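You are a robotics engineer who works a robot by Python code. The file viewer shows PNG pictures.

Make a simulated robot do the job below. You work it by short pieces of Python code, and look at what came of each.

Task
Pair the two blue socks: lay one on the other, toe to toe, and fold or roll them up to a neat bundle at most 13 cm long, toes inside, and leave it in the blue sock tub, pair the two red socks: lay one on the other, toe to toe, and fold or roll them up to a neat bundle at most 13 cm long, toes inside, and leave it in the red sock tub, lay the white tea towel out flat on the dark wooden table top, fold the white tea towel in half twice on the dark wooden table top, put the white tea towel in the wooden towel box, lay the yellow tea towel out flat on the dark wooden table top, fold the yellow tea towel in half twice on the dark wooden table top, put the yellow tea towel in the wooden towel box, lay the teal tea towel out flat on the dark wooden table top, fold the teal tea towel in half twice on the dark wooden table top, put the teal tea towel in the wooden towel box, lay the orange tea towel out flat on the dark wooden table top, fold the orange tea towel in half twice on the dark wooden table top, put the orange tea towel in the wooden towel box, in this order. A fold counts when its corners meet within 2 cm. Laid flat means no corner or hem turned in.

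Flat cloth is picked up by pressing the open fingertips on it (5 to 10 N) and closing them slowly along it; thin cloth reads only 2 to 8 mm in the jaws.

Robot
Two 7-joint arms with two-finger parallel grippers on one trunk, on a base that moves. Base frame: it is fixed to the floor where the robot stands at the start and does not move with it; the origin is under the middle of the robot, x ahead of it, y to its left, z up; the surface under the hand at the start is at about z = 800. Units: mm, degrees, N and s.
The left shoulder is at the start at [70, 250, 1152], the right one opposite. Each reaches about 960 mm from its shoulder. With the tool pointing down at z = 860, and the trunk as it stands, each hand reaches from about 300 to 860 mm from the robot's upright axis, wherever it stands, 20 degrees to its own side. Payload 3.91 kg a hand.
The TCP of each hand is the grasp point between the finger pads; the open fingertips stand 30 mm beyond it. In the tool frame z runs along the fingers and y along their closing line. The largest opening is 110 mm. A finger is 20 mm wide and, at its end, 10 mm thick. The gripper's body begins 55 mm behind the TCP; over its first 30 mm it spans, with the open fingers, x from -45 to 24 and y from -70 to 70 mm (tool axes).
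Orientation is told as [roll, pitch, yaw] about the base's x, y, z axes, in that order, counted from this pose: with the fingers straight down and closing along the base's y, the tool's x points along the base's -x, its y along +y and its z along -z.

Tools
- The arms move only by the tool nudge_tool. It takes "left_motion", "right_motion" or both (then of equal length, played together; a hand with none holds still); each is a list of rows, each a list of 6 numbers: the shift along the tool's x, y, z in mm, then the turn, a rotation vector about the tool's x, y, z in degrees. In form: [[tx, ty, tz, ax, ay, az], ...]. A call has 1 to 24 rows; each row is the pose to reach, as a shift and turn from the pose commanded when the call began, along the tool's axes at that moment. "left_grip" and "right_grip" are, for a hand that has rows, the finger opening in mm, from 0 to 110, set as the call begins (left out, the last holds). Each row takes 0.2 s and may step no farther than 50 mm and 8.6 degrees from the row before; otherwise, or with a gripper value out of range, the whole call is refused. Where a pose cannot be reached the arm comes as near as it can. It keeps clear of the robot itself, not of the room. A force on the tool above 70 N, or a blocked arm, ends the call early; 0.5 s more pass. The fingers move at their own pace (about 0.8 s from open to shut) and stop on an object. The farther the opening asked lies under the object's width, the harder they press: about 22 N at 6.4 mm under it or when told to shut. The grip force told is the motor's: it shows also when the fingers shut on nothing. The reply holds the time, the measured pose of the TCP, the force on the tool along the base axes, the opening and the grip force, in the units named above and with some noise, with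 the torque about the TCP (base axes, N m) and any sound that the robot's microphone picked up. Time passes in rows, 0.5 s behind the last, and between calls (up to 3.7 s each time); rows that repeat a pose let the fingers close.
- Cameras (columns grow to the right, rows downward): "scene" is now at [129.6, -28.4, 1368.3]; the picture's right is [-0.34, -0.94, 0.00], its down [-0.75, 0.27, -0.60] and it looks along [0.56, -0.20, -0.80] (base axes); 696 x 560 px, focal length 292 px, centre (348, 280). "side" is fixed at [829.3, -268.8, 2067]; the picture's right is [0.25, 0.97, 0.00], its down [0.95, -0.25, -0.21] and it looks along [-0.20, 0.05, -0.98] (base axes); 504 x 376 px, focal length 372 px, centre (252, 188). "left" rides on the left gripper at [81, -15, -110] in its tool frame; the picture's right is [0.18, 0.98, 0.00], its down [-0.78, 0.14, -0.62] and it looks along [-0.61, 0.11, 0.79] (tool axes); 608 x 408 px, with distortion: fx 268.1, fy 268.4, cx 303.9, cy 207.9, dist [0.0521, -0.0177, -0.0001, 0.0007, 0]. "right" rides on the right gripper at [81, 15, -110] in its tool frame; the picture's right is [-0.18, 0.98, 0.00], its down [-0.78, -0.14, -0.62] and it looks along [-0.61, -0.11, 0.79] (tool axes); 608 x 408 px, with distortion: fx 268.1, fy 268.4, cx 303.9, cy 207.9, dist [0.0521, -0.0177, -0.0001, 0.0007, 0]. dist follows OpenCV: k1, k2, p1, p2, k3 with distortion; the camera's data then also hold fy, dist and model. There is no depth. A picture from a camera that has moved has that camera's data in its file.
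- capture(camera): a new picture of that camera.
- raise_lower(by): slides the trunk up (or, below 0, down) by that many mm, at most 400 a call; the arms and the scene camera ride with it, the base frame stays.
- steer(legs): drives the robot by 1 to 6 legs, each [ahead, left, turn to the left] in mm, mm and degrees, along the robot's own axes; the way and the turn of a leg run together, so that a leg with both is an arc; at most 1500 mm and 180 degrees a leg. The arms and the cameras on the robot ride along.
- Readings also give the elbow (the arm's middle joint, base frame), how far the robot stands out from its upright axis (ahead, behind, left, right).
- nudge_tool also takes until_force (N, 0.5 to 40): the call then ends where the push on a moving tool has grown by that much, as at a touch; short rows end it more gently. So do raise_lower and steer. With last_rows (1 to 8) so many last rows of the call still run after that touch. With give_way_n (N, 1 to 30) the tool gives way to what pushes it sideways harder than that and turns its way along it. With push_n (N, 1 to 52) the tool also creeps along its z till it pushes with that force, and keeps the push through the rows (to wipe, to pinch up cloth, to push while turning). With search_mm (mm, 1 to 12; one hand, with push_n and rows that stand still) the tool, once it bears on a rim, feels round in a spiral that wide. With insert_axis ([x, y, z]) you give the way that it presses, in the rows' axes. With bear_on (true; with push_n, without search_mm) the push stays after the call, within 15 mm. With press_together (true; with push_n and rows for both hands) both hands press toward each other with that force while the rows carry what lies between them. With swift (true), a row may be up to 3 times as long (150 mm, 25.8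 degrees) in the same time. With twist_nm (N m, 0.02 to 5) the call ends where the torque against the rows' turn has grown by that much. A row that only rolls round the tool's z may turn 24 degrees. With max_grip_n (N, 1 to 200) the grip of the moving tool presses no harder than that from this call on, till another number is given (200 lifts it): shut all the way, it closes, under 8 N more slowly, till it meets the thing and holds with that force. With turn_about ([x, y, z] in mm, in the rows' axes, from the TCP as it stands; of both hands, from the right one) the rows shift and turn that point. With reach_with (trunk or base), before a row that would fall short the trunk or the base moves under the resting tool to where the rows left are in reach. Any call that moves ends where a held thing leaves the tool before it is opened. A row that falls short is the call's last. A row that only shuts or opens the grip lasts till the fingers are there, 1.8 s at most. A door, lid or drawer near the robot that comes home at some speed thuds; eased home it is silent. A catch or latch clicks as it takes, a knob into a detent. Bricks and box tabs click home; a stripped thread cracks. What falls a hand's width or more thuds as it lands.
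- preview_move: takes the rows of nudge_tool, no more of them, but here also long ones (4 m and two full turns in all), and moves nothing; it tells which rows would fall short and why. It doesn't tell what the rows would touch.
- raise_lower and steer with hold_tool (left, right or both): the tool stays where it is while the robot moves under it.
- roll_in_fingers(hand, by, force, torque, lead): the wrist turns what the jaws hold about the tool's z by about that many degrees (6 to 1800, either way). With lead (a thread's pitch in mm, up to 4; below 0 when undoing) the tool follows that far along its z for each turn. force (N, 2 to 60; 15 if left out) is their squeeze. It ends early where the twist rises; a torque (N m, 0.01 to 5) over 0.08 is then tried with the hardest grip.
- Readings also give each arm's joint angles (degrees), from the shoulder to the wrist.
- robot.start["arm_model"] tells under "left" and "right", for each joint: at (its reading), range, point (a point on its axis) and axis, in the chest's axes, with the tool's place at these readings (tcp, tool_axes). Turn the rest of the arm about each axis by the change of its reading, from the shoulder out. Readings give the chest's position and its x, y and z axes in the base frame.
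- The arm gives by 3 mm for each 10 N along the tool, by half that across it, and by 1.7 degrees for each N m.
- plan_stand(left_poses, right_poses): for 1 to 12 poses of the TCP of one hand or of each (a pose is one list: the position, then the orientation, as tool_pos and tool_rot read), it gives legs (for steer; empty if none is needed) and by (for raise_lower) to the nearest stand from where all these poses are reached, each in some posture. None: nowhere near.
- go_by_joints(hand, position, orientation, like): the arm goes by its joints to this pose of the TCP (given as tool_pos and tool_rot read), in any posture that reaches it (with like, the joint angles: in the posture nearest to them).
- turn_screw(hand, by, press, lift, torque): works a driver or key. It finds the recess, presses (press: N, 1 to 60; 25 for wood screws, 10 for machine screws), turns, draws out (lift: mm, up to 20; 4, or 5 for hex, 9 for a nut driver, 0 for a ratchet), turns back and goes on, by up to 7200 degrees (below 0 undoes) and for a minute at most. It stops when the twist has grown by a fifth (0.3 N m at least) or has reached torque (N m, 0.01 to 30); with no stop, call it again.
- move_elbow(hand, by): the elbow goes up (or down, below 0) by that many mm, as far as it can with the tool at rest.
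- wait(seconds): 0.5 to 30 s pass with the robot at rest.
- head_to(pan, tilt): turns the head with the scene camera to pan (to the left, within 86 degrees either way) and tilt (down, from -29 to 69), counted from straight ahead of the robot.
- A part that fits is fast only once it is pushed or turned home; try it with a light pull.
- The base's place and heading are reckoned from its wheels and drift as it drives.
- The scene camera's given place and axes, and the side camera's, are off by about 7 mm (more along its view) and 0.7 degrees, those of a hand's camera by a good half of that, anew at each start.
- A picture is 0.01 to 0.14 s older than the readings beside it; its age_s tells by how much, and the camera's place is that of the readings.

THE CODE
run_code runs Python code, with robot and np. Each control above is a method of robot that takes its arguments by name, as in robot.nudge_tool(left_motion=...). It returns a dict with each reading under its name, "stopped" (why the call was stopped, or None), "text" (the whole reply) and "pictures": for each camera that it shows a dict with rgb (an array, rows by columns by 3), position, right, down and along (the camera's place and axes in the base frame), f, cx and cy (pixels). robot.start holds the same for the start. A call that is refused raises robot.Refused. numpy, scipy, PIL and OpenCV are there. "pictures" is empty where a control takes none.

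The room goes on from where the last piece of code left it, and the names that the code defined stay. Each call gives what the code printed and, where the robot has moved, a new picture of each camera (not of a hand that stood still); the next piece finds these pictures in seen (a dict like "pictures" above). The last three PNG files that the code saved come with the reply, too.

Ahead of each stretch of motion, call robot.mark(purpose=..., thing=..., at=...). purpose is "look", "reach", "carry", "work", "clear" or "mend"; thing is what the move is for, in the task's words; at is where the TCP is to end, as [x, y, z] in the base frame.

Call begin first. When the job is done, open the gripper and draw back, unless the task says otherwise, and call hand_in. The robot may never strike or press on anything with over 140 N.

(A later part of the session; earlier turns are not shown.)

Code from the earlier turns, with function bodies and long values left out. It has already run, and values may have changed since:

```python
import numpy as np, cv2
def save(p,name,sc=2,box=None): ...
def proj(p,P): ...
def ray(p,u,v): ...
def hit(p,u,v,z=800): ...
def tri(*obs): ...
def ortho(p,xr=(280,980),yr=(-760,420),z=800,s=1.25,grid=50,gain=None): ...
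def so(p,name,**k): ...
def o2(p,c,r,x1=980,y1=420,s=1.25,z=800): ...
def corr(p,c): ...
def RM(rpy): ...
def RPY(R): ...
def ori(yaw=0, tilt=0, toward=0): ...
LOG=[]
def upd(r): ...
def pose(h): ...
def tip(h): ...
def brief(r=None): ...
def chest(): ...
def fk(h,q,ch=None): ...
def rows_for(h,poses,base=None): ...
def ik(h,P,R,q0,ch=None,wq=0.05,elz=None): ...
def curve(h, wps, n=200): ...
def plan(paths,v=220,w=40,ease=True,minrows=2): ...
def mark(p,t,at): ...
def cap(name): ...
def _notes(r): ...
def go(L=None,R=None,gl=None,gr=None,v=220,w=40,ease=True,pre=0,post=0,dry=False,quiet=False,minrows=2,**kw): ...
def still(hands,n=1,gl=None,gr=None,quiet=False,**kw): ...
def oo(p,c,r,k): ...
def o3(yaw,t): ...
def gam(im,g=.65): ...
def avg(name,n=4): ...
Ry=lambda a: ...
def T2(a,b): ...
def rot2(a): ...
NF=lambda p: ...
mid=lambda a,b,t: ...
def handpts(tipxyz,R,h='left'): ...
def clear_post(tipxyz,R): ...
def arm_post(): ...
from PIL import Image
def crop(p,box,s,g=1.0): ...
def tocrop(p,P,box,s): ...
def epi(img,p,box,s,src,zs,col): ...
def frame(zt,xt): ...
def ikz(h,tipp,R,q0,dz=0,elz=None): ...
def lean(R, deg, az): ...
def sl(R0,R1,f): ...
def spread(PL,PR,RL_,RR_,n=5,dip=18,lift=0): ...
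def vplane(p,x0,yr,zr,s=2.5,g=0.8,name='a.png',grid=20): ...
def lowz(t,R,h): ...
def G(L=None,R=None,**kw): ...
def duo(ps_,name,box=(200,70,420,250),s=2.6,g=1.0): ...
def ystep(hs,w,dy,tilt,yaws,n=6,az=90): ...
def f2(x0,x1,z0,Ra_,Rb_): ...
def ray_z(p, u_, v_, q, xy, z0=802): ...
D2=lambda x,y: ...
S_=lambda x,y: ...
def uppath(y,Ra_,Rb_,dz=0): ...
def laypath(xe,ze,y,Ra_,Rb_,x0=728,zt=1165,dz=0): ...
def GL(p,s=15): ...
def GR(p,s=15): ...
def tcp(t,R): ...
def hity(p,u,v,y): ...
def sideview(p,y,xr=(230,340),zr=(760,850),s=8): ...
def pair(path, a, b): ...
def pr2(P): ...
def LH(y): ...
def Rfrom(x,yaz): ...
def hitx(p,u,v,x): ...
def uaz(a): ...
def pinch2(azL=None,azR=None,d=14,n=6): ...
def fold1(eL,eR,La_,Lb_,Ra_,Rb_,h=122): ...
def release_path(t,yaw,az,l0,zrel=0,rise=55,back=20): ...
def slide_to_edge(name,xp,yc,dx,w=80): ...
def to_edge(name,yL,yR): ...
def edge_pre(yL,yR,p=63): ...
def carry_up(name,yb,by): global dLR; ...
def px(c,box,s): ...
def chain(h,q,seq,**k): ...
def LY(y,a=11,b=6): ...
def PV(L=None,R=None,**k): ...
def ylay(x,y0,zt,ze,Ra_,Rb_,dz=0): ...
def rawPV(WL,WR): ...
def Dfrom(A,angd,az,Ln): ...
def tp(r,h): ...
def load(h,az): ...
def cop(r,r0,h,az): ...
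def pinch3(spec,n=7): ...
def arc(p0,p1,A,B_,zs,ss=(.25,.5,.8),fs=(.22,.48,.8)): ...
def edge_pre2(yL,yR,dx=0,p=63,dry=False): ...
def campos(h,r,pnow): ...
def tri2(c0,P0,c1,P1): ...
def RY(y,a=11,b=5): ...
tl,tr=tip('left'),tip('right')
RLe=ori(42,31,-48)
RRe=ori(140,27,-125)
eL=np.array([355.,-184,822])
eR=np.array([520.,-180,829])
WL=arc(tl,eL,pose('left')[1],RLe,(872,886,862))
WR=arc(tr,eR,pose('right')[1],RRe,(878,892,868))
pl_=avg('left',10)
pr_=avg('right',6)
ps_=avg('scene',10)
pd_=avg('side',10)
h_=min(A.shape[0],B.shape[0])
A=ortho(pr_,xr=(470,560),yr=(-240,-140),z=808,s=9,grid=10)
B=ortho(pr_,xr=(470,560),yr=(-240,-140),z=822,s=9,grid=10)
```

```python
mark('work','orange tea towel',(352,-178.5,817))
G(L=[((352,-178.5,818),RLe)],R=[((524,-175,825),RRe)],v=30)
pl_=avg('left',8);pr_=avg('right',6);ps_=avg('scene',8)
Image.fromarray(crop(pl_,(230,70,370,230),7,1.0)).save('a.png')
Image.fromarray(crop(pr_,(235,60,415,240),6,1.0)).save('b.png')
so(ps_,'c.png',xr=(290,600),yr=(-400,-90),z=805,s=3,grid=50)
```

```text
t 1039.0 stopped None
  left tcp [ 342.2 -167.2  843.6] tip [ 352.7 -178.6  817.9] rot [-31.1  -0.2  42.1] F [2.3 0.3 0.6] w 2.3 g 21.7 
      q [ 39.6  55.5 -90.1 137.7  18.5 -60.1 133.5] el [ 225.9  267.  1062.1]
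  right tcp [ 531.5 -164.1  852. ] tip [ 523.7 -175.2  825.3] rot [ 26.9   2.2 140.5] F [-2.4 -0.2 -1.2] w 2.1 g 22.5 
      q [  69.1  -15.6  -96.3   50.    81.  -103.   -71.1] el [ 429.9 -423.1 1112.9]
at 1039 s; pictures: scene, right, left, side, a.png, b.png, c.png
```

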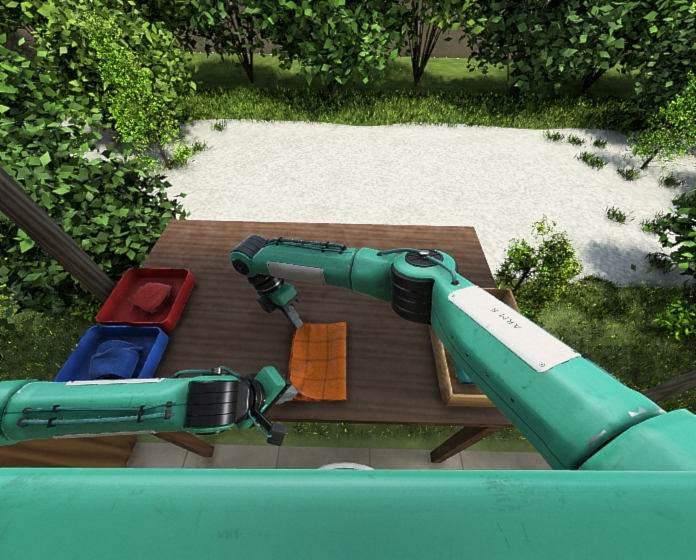

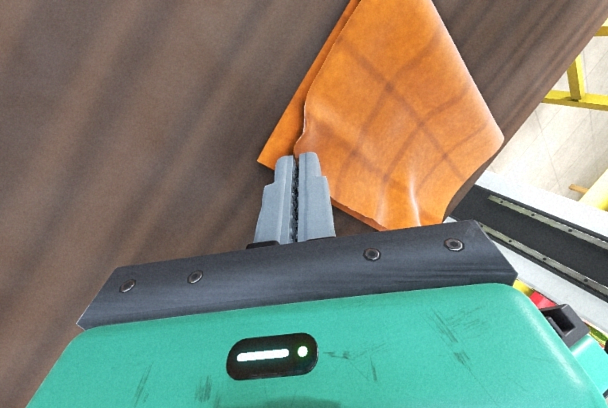

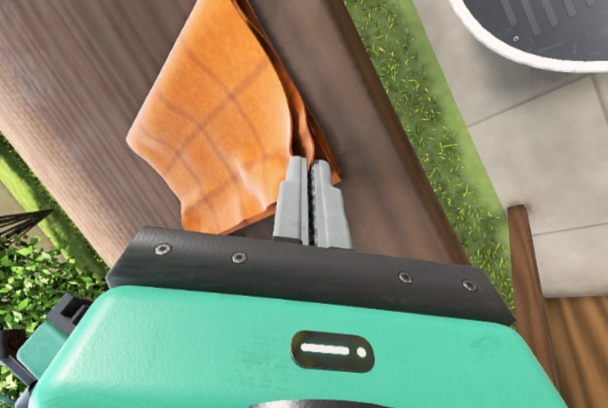

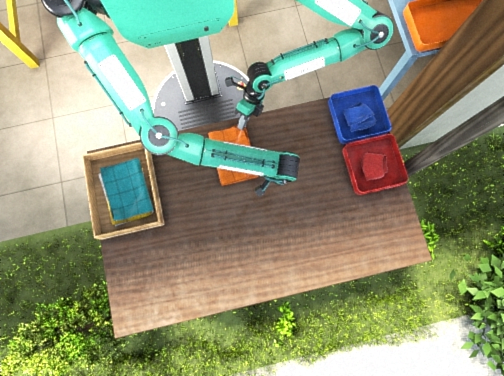

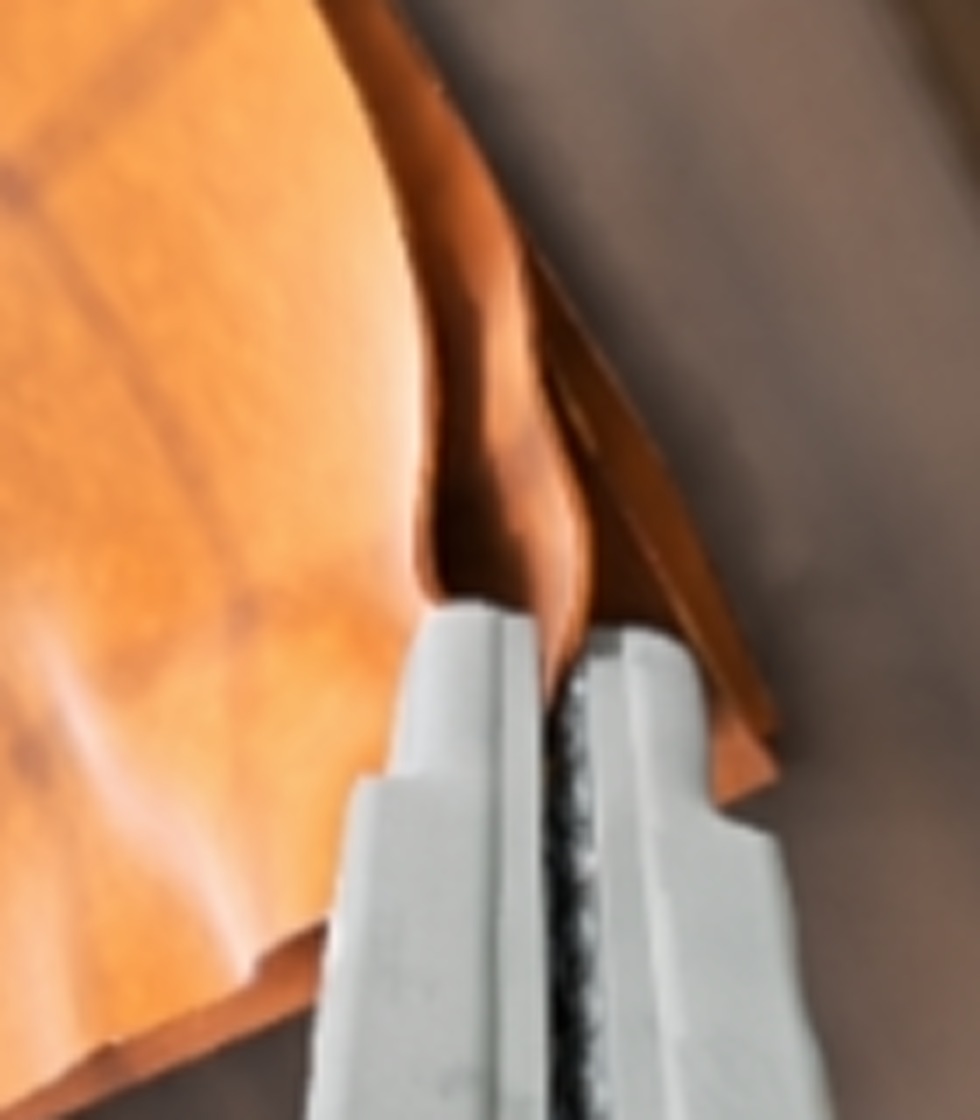

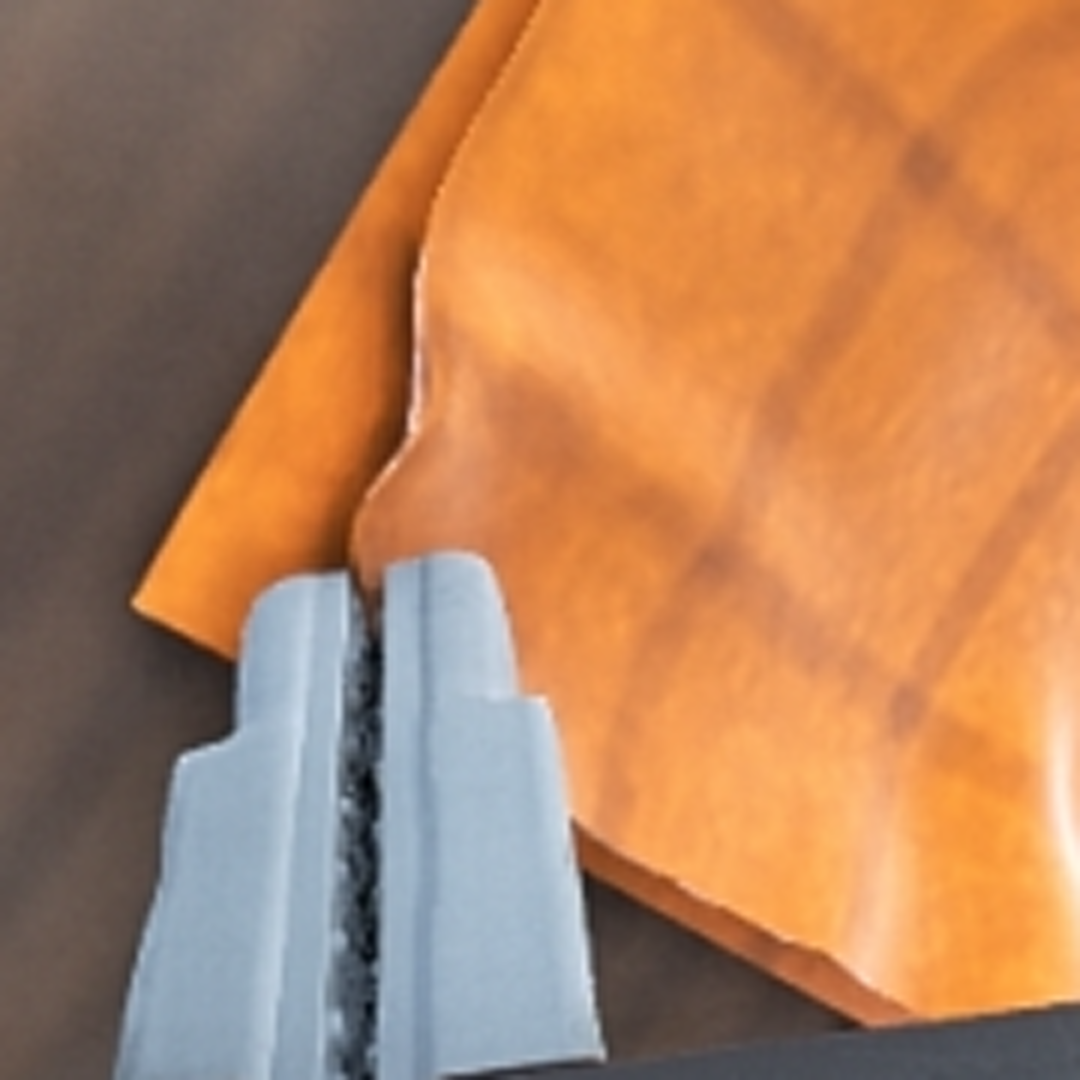

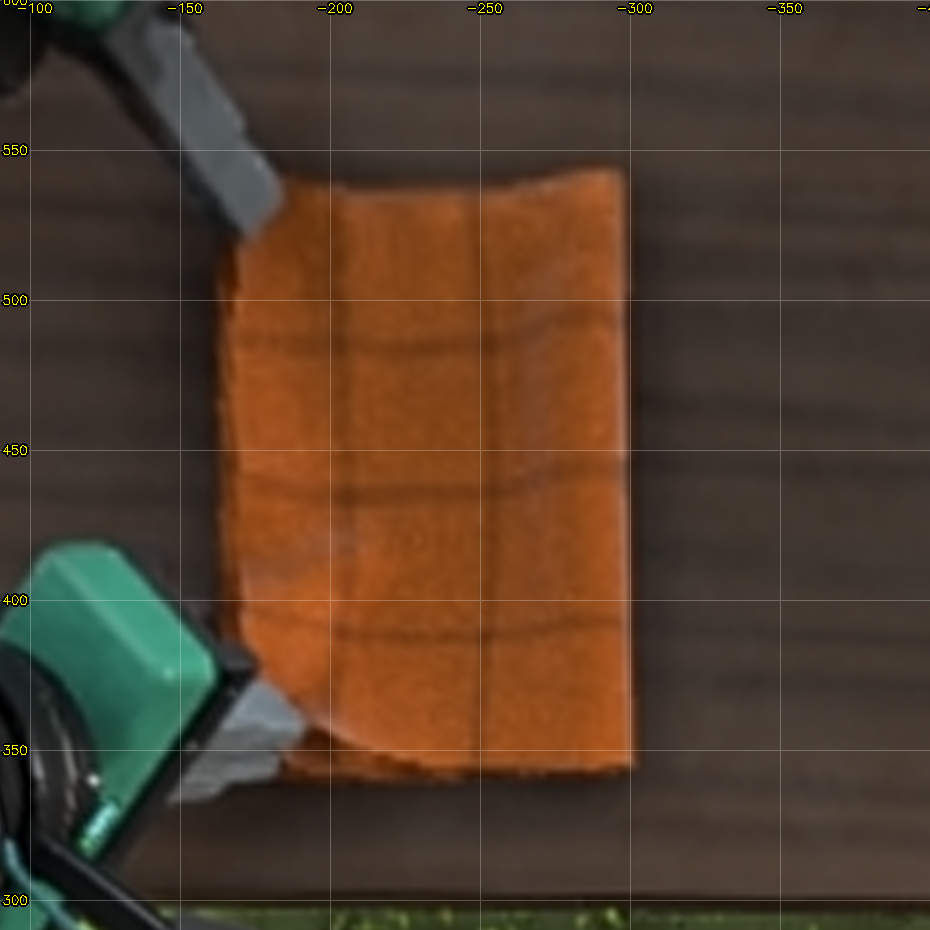

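```python
tl,tr=tip('left'),tip('right')
u=uaz(-48)
WL=[(tl-5*u,ori(42,25,-48)),(tl-19*u+[0,0,-1],ori(42,10,-48)),(tl-33*u+[0,0,1],ori(42,2,-48)),(tl-33*u+[22,0,55],ori(36))]
WR=release_path(tr,140,-125,27,back=-15)
print(PV(L=WL,R=WR,v=90,w=25))
mark('clear','orange tea towel',WL[-1][0])
G(L=WL,R=WR,gl=14,gr=22,v=90,w=25)
pl_=avg('left',8);pr_=avg('right',6);ps_=avg('scene',8)
Image.fromarray(crop(pl_,(200,60,360,200),7,1.0)).save('a.png')
Image.fromarray(crop(pr_,(255,60,415,200),7,1.0)).save('b.png')
so(ps_,'c.png',xr=(290,600),yr=(-400,-90),z=805,s=3,grid=50)
```

```text
every row is in reach
t 1041.6 stopped None
  left tcp [ 352.3 -154.   903.2] tip [ 352.2 -154.1  873.2] rot [ 0.   0.3 36.2] F [0.4 0.2 0.4] w 14.3 g 0.0 
      q [ 58.3  44.4 -87.5 135.   60.  -91.7 125.5] el [ 327.  215. 1093.]
  right tcp [ 524.4 -153.8  910.4] tip [ 524.5 -153.9  880.4] rot [  0.1   0.3 140.1] F [ 0.2  0.4 -0.9] w 22.1 g 0.0 
      q [ 72.8  -1.6 -91.3  80.6  72.8 -86.6 -56.8] el [ 456.9 -519.2 1131.1]
at 1042 s; pictures: scene, right, left, side, a.png, b.png, c.png
```

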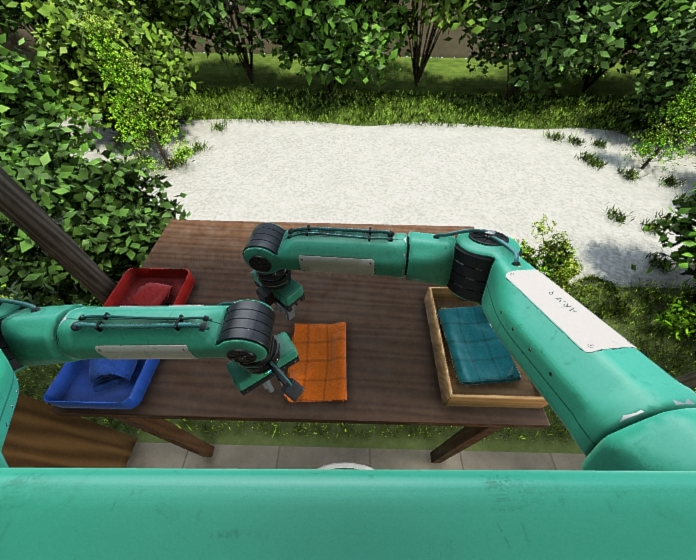

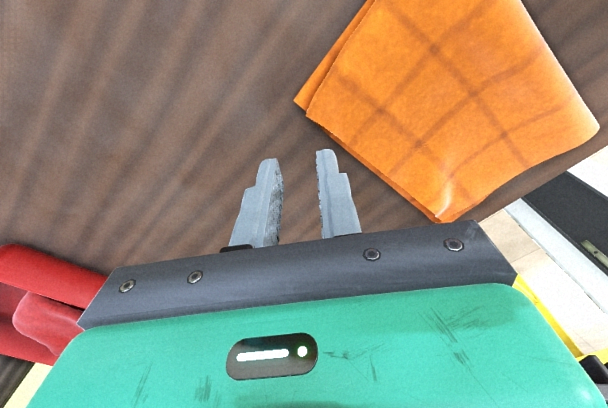

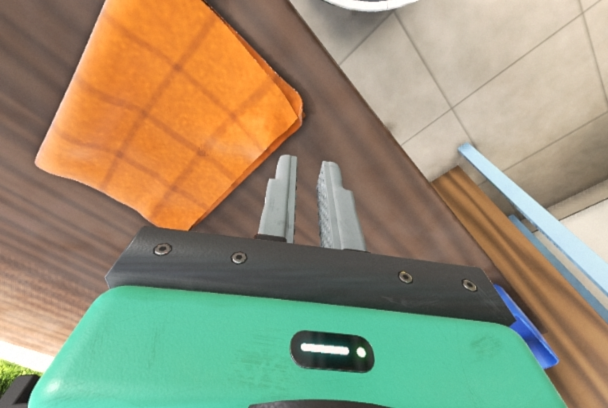

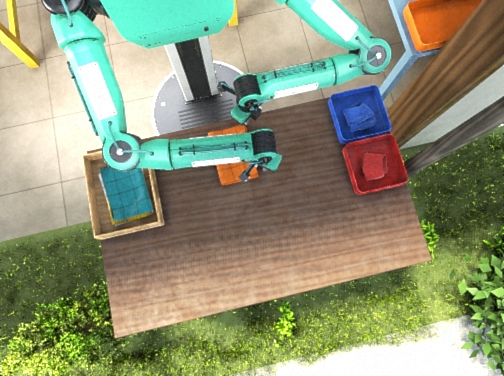

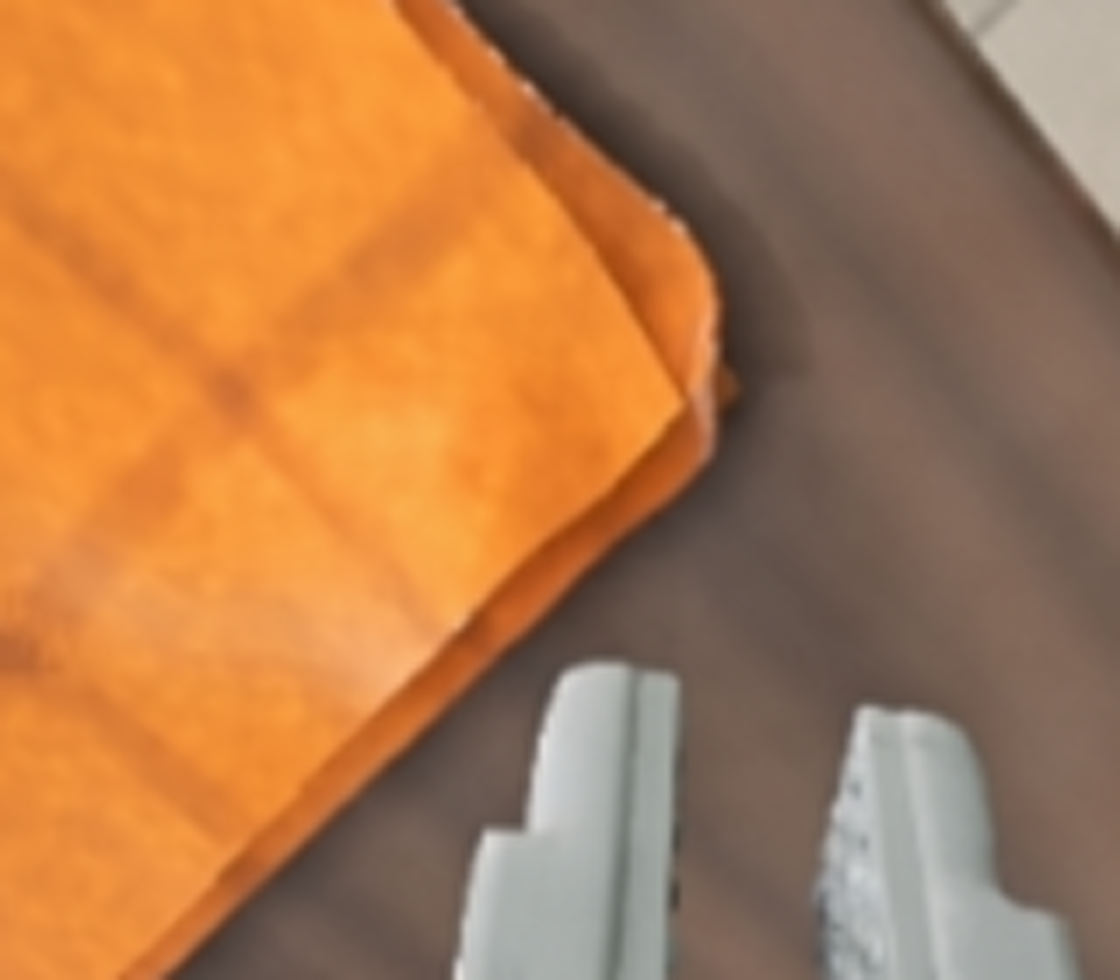

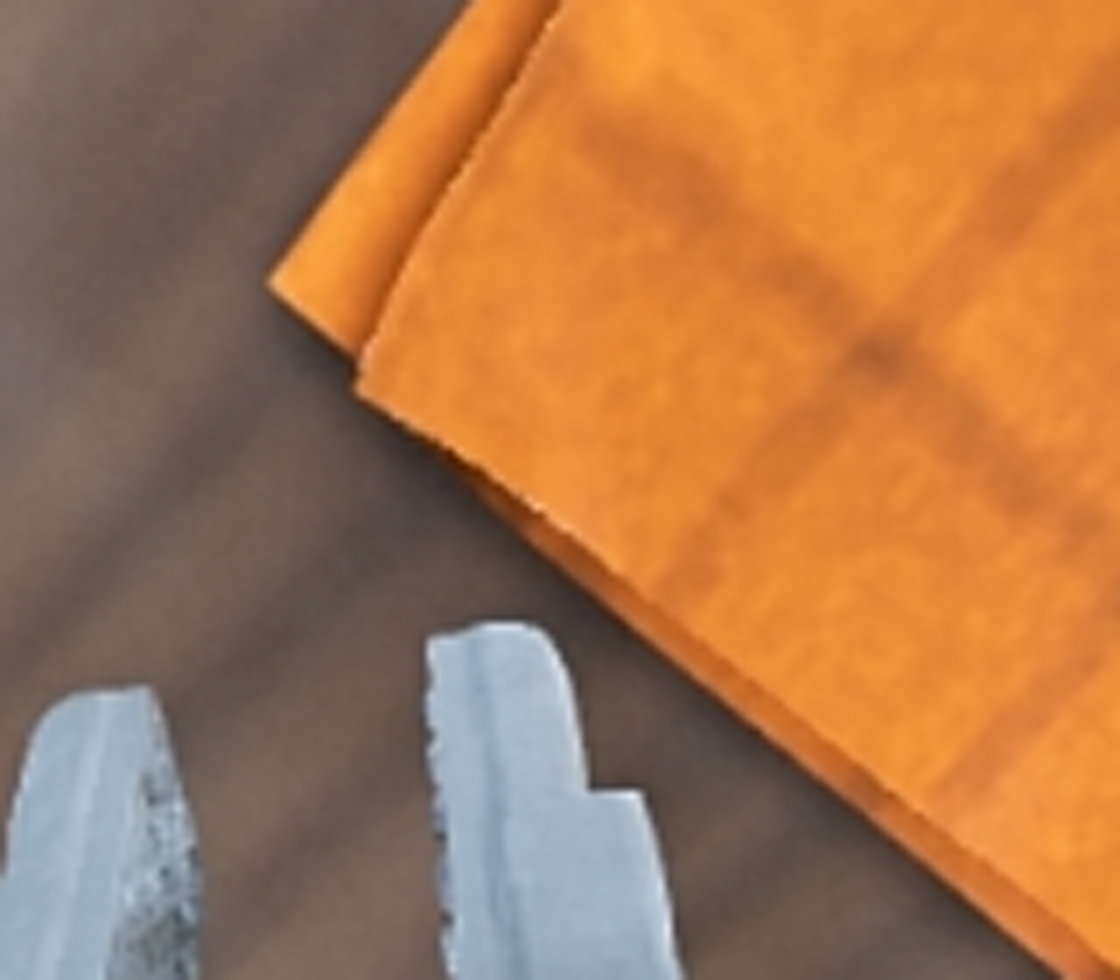

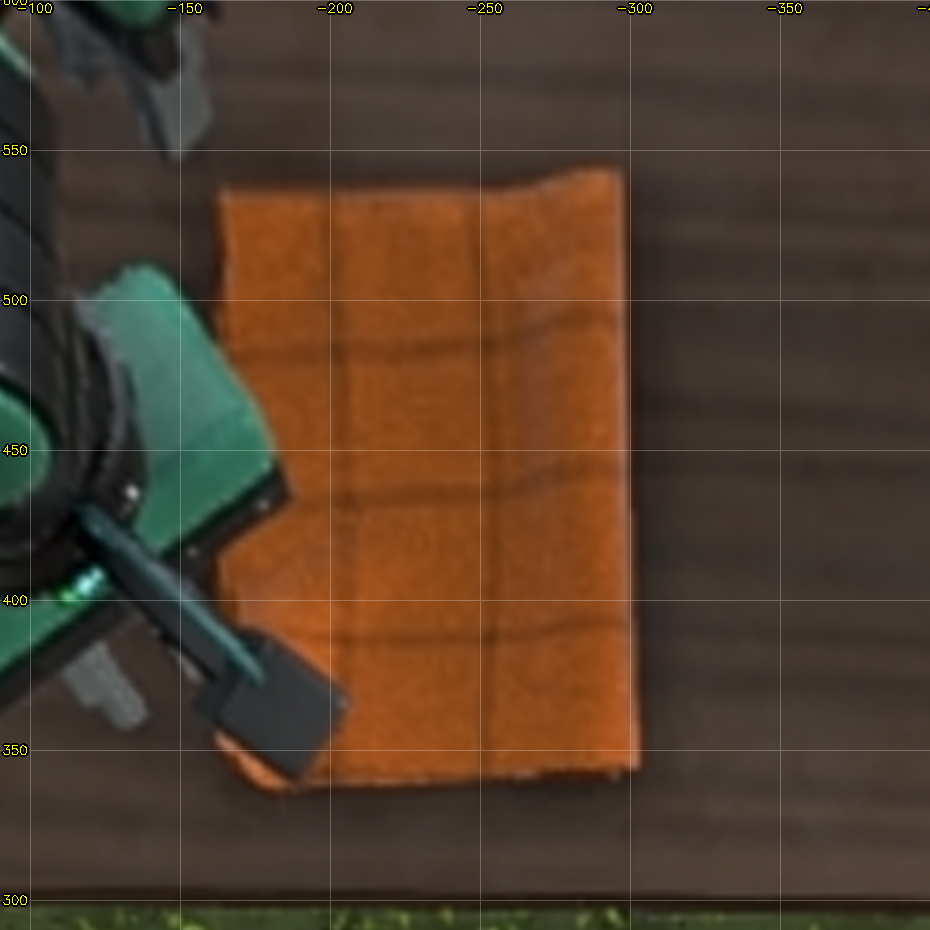

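```python
pl_=avg('left',12);pr_=avg('right',8);ps_=avg('scene',12);pd_=avg('side',10)
A=crop(pl_,(275,80,320,140),16,1.0);B=ortho(pl_,xr=(320,400),yr=(-220,-150),z=806,s=12,grid=10)
Image.fromarray(np.hstack([A,B])).save('a.png')
A=crop(pr_,(410,180,480,235),14,1.0);B=crop(ps_,(275,385,310,410),24,.8)
h_=min(A.shape[0],B.shape[0]);Image.fromarray(np.hstack([A[-h_:],B[:h_]])).save('b.png')
print(pl_['position'],hit(pl_,200+740/7,60+390/7,799),hit(pl_,200+688/7,60+402/7,808))
print(hit(pr_,255+268/7,60+285/7,807),hit(pr_,255+355/7,60+388/7,813))
```

```text
[ 293.8 -219.3 1018.2] [ 344.6 -163.8  799. ] [ 347.6 -169.2  808. ]
[ 537.4 -161.5  807. ] [ 524.4 -160.7  813. ]
at 1042 s; pictures: a.png, b.png
```

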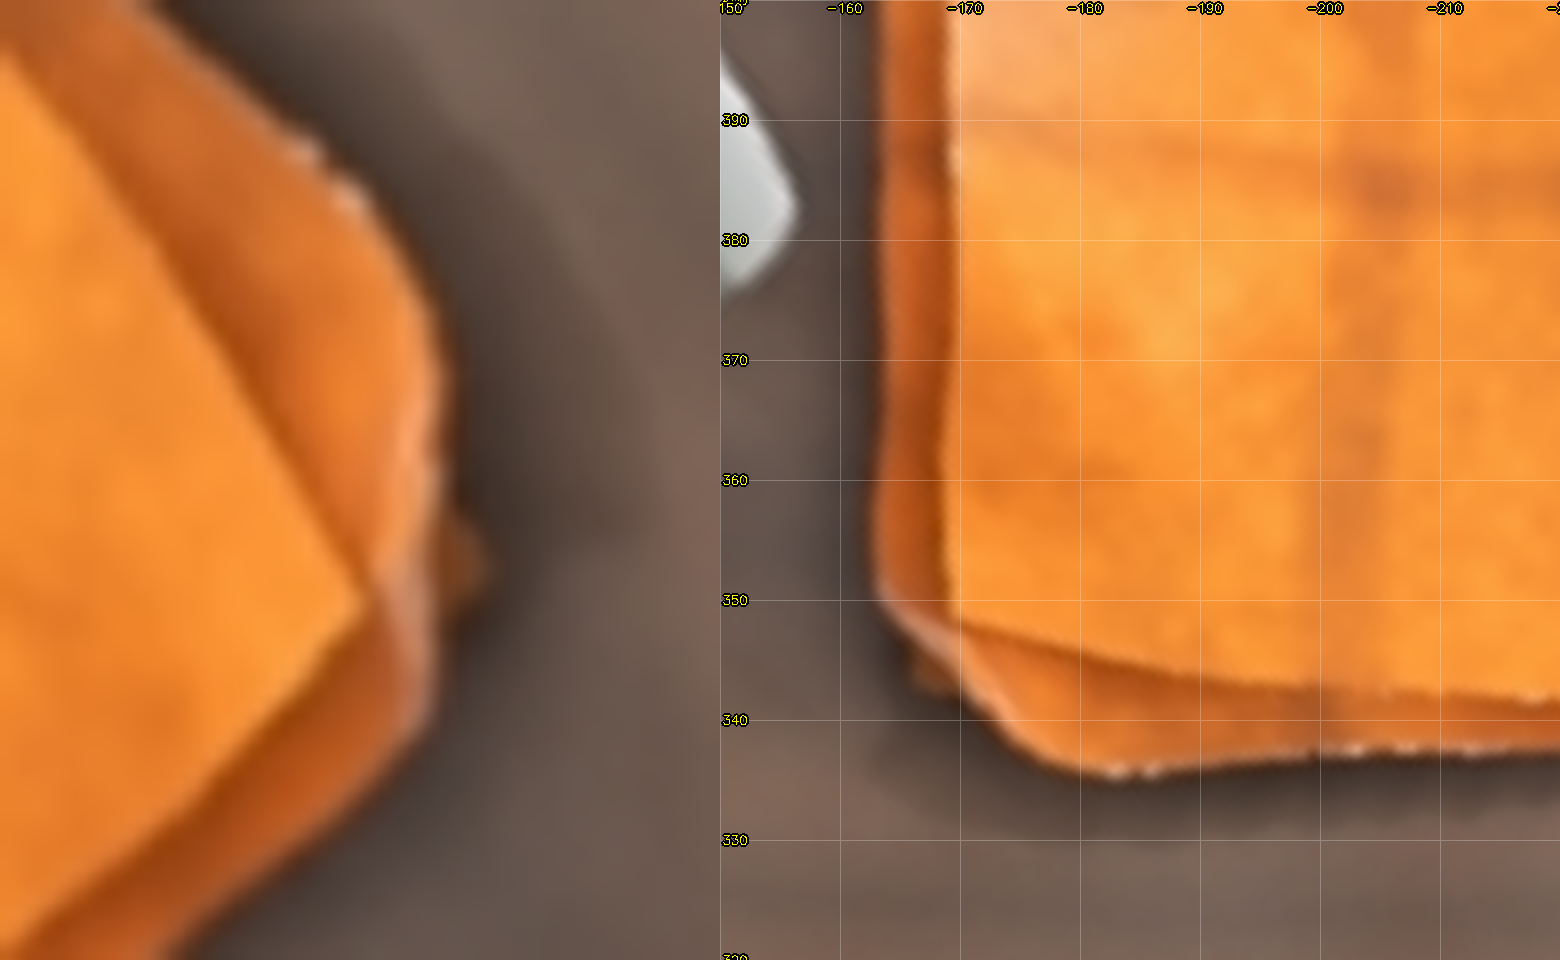

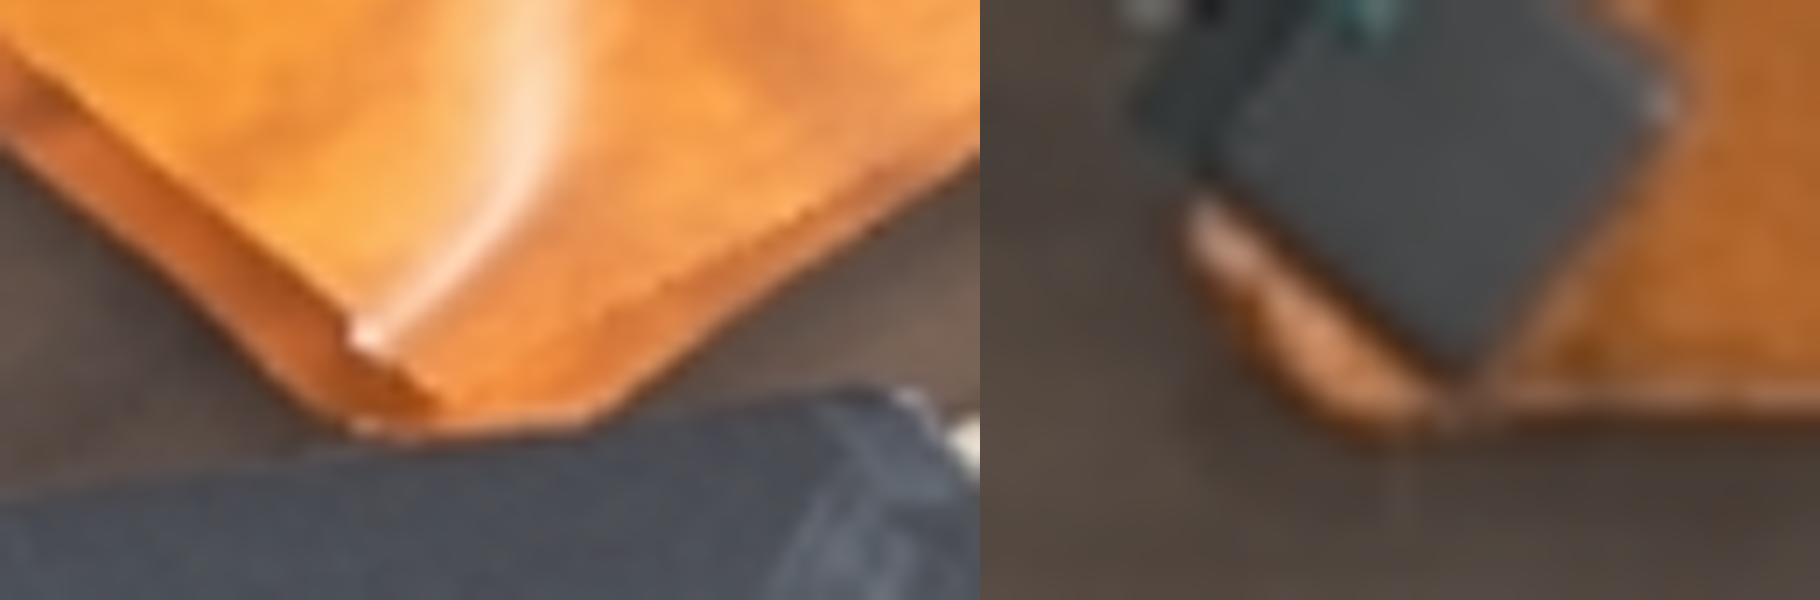

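```python
print([k for k in LOG[-1].keys()])
idx=[i for i,r in enumerate(LOG) if 860<r['time']<960]
for i in idx:
    r=LOG[i]
    print(i,round(r['time'],1),np.round(tp(r,'left'),1),np.round(r['left_tool_rot']),r['left_gripper_width'],np.round(r['left_wrist_force'],1),'|',np.round(tp(r,'right'),1),np.round(r['right_tool_rot']),r['right_gripper_width'],[np.round(r[k],0) for k in r if 'base' in k])
```

```text
['stopped', 'text', 'time', 'left_tool_pos', 'left_tool_rot', 'left_wrist_force', 'left_moment', 'left_gripper_width', 'left_finger_force', 'left_joint angles', 'left_elbow', 'right_tool_pos', 'right_tool_rot', 'right_wrist_force', 'right_moment', 'right_gripper_width', 'right_finger_force', 'right_joint angles', 'right_elbow', "left joints allow a turn about the tool's z of", "right joints allow a turn about the tool's z of", 'trunk travel left (down, up)', 'robot x, y, heading', 'stands out', 'chest position', 'chest axes', 'head pan, tilt', 'pictures']
362 861.0 [ 723.6 -189.   815.4] [-29.  -3. -37.] 1.8 [-1.5  0.8  1. ] | [ 349.9 -188.1  821.6] [-30.   0.  -0.] 1.8 []
363 863.8 [ 721.3 -161.1  872. ] [ -0.  -0. -38.] 25.7 [0.1 0.3 0.3] | [ 370.5 -157.1  878.9] [-0.  0.  0.] 26.0 []
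364 866.5 [ 725.2 -169.7  845.3] [ -2.  -0. -48.] 31.7 [0.  0.3 0.4] | [ 708.  -420.5  850.2] [ 2. -0. 42.] 32.0 []
365 867.6 [ 724.3 -168.1  802.7] [ -2.   0. -48.] 31.7 [0.  0.4 0.3] | [ 714.  -424.4  811.1] [ 3. -0. 42.] 32.0 []
366 868.7 [ 724.1 -168.7  799. ] [ -2.  -0. -48.] 31.7 [-0.1  0.8  8.1] | [ 713.5 -424.4  808. ] [ 3. -0. 42.] 31.7 []
367 870.2 [ 714.4 -177.   799.2] [ -2.  -0. -48.] 2.1 [0.6 1.6 8.2] | [ 705.3 -414.5  807.9] [ 3. -0. 42.] 2.1 []
368 874.3 [ 365.2 -165.7  813.5] [  31.   -0. -138.] 1.8 [-0.2  0.4  0.6] | [ 350.4 -404.4  819.4] [-30.  -0. 132.] 1.8 []
369 875.0 [ 365.1 -160.6  813.5] [  31.   -0. -138.] 1.8 [-0.1  0.2  0.6] | [ 350.4 -404.3  819.4] [-30.  -0. 132.] 1.8 []
370 877.9 [ 367.3 -140.7  868.2] [   0.    0. -138.] 23.9 [0.2 0.3 0.3] | [ 350.7 -422.   874.9] [  0.   0. 132.] 23.9 []
371 880.8 [ 534.1 -154.4  845.1] [  3.  -0. 138.] 32.0 [0.1 0.5 0.4] | [ 338.1 -411.4  809.3] [ -0.   0. 132.] 0.0 []
372 881.7 [ 534.  -154.4  845.2] [  3.  -0. 138.] 32.0 [0.  0.4 0.4] | [ 337.9 -411.5  805.5] [ -0.   0. 132.] 0.0 []
373 882.9 [ 534.  -154.4  845.2] [  3.  -0. 138.] 32.0 [0.  0.3 0.4] | [ 343.  -384.7  856.1] [  0.  -0. 120.] 32.0 []
374 885.4 [ 534.  -154.1  845.2] [  3.  -0. 138.] 32.0 [0.1 0.2 0.3] | [ 356.2 -155.4  846.4] [-4.  0. 48.] 32.0 []
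375 886.5 [ 535.9 -158.   804.1] [  4.   0. 136.] 32.0 [0.1 0.2 0.5] | [ 356.  -156.   809.7] [-5. -0. 48.] 32.0 []
376 887.7 [ 536.5 -157.1  800.4] [  4.   0. 136.] 31.7 [-1.5  1.3  8.5] | [ 356.5 -156.1  804.3] [-5. -0. 48.] 31.7 []
377 889.3 [ 527.7 -167.6  800.8] [  7.   0. 136.] 2.1 [0.9 1.9 6.4] | [ 366.5 -164.4  804.5] [-12.  -0.  48.] 1.3 []
378 890.4 [ 528.3 -181.8  831.4] [  5.  -1. 139.] 2.1 [0.1 0.3 0.4] | [ 365.3 -179.5  836.5] [-9. -0. 44.] 1.3 []
379 894.3 [ 514.  -401.6  817.1] [ -27.    2. -141.] 1.8 [0.8 0.6 0.1] | [ 349.8 -394.9  824.7] [ 31.  -0. -42.] 1.3 []
380 897.0 [ 506.4 -423.2  872. ] [   0.    0. -140.] 23.9 [0.1 0.4 0.1] | [ 354.1 -414.   880.2] [  0.  -0. -42.] 24.2 []
381 901.7 [ 432.8 -252.9  846. ] [ -2.   0. -12.] 29.9 [0.2 0.2 0.4] | [ 439.7 -615.2  921.3] [-22. -14.  95.] 62.4 []
382 902.9 [ 432.1 -243.8  803.6] [ -2.   0. -10.] 29.9 [0.1 0.4 0.3] | [ 439.7 -615.   921.4] [-22. -14.  95.] 62.4 []
383 903.9 [ 432.5 -244.3  799.3] [ -2.   0. -10.] 29.9 [0.3 0.  2.5] | [ 439.6 -615.1  921.4] [-22. -14.  95.] 62.4 []
384 905.3 [ 430.5 -256.8  799.4] [ -4.   0. -10.] 2.6 [-0.1  2.1  5.6] | [ 439.5 -615.   921.4] [-22. -14.  95.] 62.4 []
385 907.6 [ 356.1 -396.   816.9] [ 30.   0. -42.] 2.6 [ 0.9  0.2 -0.4] | [ 439.8 -615.   921.5] [-22. -14.  95.] 62.4 []
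386 910.4 [ 361.3 -414.8  872.5] [  0.  -0. -42.] 23.4 [0.2 0.2 0.3] | [ 439.7 -615.2  921.4] [-22. -14.  95.] 62.4 []
387 912.2 [ 342.7 -404.2  805.5] [  0.   0. -42.] 0.0 [0.4 0.2 0.5] | [ 439.7 -615.2  921.3] [-22. -14.  95.] 62.4 []
388 913.2 [ 342.8 -403.8  803.1] [  0.   0. -42.] 0.0 [0.4 0.3 5.2] | [ 439.6 -615.3  921.3] [-22. -14.  95.] 62.4 []
389 914.5 [ 362.7 -388.4  856. ] [  0.   0. -28.] 80.1 [0.3 0.2 0.4] | [ 439.7 -615.3  921.4] [-22. -14.  95.] 62.4 []
390 915.9 [ 378.  -344.7  842.9] [ 0.  0. -3.] 80.1 [0.2 0.3 0.3] | [ 439.7 -615.2  921.4] [-22. -14.  95.] 62.4 []
391 917.6 [ 377.8 -344.8  843. ] [ 0.  0. -3.] 80.1 [0.1 0.3 0.3] | [ 384.2 -482.   880. ] [-12. -15.  93.] 62.4 []
392 918.3 [ 377.9 -344.8  842.9] [ 0.  0. -3.] 80.1 [0.2 0.3 0.3] | [ 384.5 -481.6  879.6] [-11. -15.  93.] 14.6 []
393 919.3 [ 380.8 -342.8  806.4] [-0.  0. -4.] 80.1 [0.  0.3 0.7] | [ 384.5 -481.8  879.7] [-11. -15.  93.] 14.6 []
394 920.3 [ 380.7 -343.1  803. ] [-0.  0. -4.] 79.8 [0.4 0.1 4.8] | [ 384.5 -481.8  879.9] [-11. -15.  93.] 14.6 []
395 922.0 [ 315.3 -342.8  802.5] [ 0. -0. -2.] 80.1 [3.2 0.  6.9] | [ 384.5 -481.8  879.9] [-11. -15.  93.] 14.6 []
396 923.0 [ 312.9 -342.   845.1] [ 0. -0. -2.] 80.1 [0.2 0.4 0.5] | [ 385.  -476.1  896.1] [-11. -15.  93.] 65.8 []
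397 924.9 [ 214.6 -417.8  844.5] [ 0. -0. -2.] 80.1 [0.3 0.3 0.5] | [ 286.5 -551.7  895.7] [-11. -15.  93.] 65.8 []
398 929.5 [ 264.  -300.1  798.4] [  78.   -4. -105.] 66.0 [0.8 1.  0.4] | [ 261.2 -392.6  805.7] [-78.  -3. 105.] 65.8 []
399 930.8 [ 298.2 -300.4  799.8] [  90.    0. -105.] 48.1 [0.8 1.3 0.4] | [ 292.8 -389.9  806.5] [-91.   0. 105.] 47.6 []
400 932.4 [ 298.5 -300.3  799.9] [  90.    0. -105.] 48.1 [0.9 1.2 0.3] | [ 293.9 -390.7  820.9] [-91.   0. 105.] 38.7 []
401 933.6 [ 298.1 -299.5  800.9] [  90.    0. -105.] 4.7 [0.9 0.8 0.9] | [ 293.6 -390.9  808.8] [-91.   0. 105.] 4.4 []
402 939.2 [ 592.  -577.6 1059.6] [  4. -15. -91.] 4.7 [ 0.  -2.1  0.1] | [ 587.3 -668.6 1067.8] [ -4. -15.  91.] 4.4 []
403 942.5 [ 416.  -576.6  847.9] [ 27. -13. -97.] 4.7 [-0.1 -1.8  0.6] | [ 410.5 -666.9  855. ] [-26. -13.  97.] 4.4 []
404 946.2 [ 392.1 -576.5  925.5] [  2. -15. -90.] 43.7 [0.  0.2 0.8] | [ 387.5 -666.   933.1] [ -2. -15.  91.] 44.5 []
405 948.6 [ 589.1 -469.8  925.9] [  2. -15. -91.] 43.7 [0.  0.2 0.8] | [ 584.1 -559.3  933.1] [ -2. -15.  90.] 44.5 []
406 952.9 [ 650.6 -124.9 1014.2] [ -0. -58. -85.] 46.5 [-0.4  1.   1.4] | [ 880.6 -555.9  867.6] [  0.   0. -28.] 30.4 []
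407 954.1 [ 650.9 -124.7 1014. ] [ -0. -58. -85.] 46.5 [-0.3  1.1  1.2] | [ 899.  -558.1  812.5] [ -3.   0. -24.] 30.4 []
408 955.1 [ 650.5 -124.4 1013.9] [ -0. -58. -85.] 46.5 [-0.4  1.2  1.3] | [ 899.2 -558.4  811.1] [ -3.   0. -24.] 30.4 []
409 956.1 [ 650.6 -124.5 1013.9] [ -0. -58. -85.] 46.5 [-0.4  1.   1.1] | [ 899.7 -558.2  811.7] [ -5.  -0. -24.] 38.7 []
410 957.7 [ 650.3 -124.1 1013.6] [ -0. -58. -85.] 46.5 [-0.5  1.   1.2] | [ 893.7 -571.2  809.9] [ -8.  -0. -24.] 0.0 []
411 958.9 [ 650.8 -124.9 1014. ] [ -0. -58. -85.] 46.5 [-0.3  1.1  1.3] | [ 891.  -568.4  862. ] [ -1.   0. -24.] 29.9 []
at 1042 s; pictures: none, as the robot has not moved
```

```python
Rs=ori(42)
WL=[((358,-170,858),ori(39)),((364,-186,828),Rs),((363,-185,811),Rs)]
WR=[((480,-230,900),sl(pose('right')[1],GR(11),.35)),((415,-335,897),sl(pose('right')[1],GR(11),.8)),((386,-376,886),GR(11))]
print(PV(L=WL,R=WR,v=170,w=42))
mark('mend','orange tea towel',(340,-166,804))
G(L=WL,R=WR,gl=0,gr=66,v=170,w=42,quiet=True)
go(L=[((352,-176,807),Rs),((340,-166,805.5),Rs)],v=32,quiet=True)
still(['left'],3,push_n=4)
pl_=avg('left',8)
Image.fromarray(crop(pl_,(250,110,370,220),8,1.0)).save('a.png')
```

```text
every row is in reach
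t 1047.0 stopped None
  left tcp [ 340.3 -165.8  833. ] tip [ 340.3 -165.8  803. ] rot [ 0.   0.  42.2] F [0.2 0.  2.3] w 0.0 g 15.7 
      q [ 51.   42.  -91.9 129.4  49.7 -87.2 130.7] el [ 313.   202.  1055.1]
  right tcp [ 379.1 -383.   913.4] tip [ 384.5 -375.1  885. ] rot [-11.1 -15.   92.6] F [ 0.   0.6 -0.5] w 66.3 g 0.0 
      q [ 57.   42.  -87.3 135.5  47.6 -78.8   1.9] el [ 339.  -802.9 1081.9]
at 1047 s; pictures: scene, right, left, side, a.png
```

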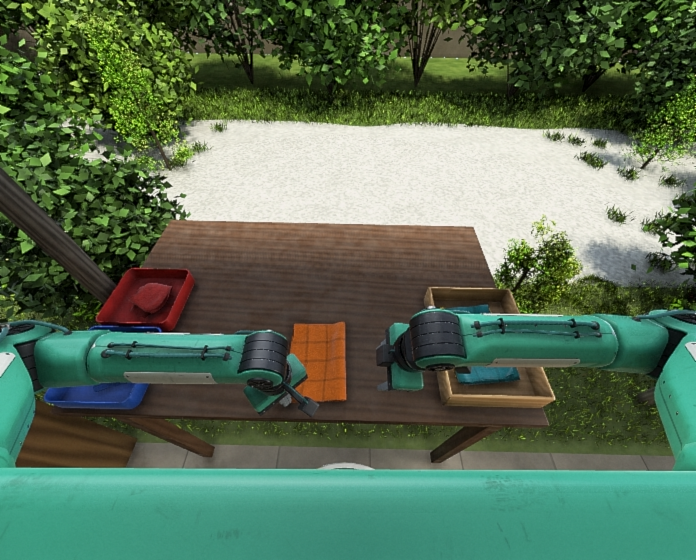

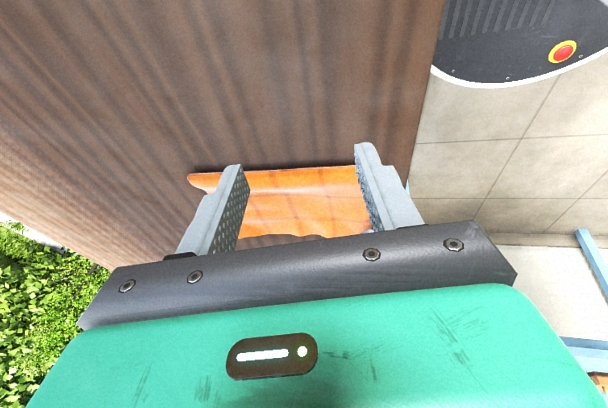

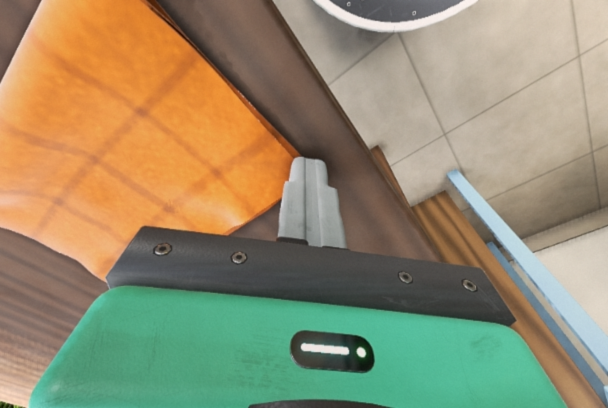

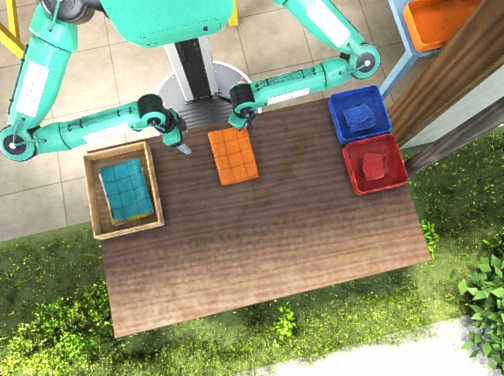

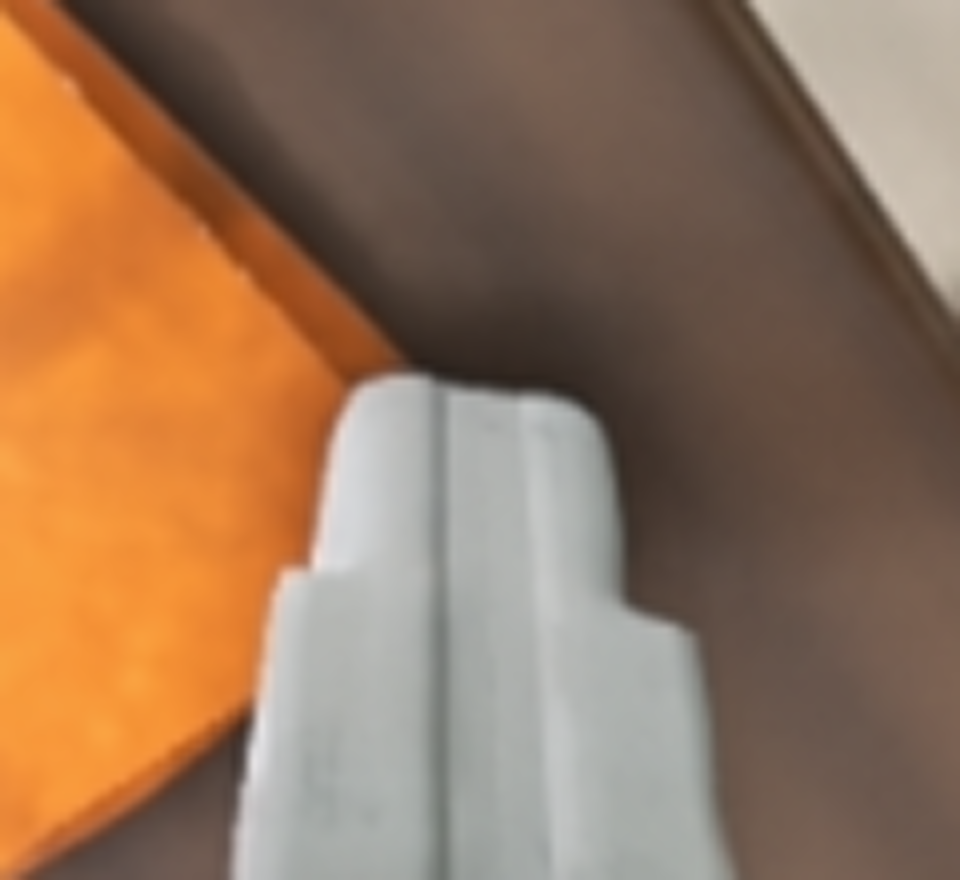

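```python
mark('clear','orange tea towel',(362,-184,850))
go(L=[((341,-166,820),Rs),((362,-184,852),ori(28))],v=120,w=40)
pl_=avg('left',10);ps_=avg('scene',8);pr_=avg('right',6)
A=crop(pl_,(270,80,370,180),9,1.0);B=ortho(pl_,xr=(320,395),yr=(-220,-150),z=804,s=12,grid=10)
Image.fromarray(np.hstack([A,B])).save('a.png')
so(ps_,'c.png',xr=(290,600),yr=(-400,-90),z=805,s=3,grid=50)
Image.fromarray(crop(pr_,(170,140,420,260),6,1.1)).save('b.png')
```

```text
t 1048.3 stopped None
  left tcp [ 361.7 -184.1  881.3] tip [ 361.7 -184.1  851.3] rot [-0.1  0.  27.8] F [0.4 0.1 0.5] w 0.0 g 15.4 
      q [ 57.6  39.2 -89.6 130.3  57.6 -90.7 118.2] el [ 344.   187.1 1078. ]
  right tcp [ 379.1 -383.   913.4] tip [ 384.5 -375.1  885. ] rot [-11.1 -15.   92.6] F [ 0.   0.3 -0.3] w 66.3 g 0.0 
      q [ 57.   41.9 -87.3 135.5  47.5 -78.8   2. ] el [ 339.  -802.9 1081.9]
at 1048 s; pictures: scene, left, side, a.png, c.png, b.png
```

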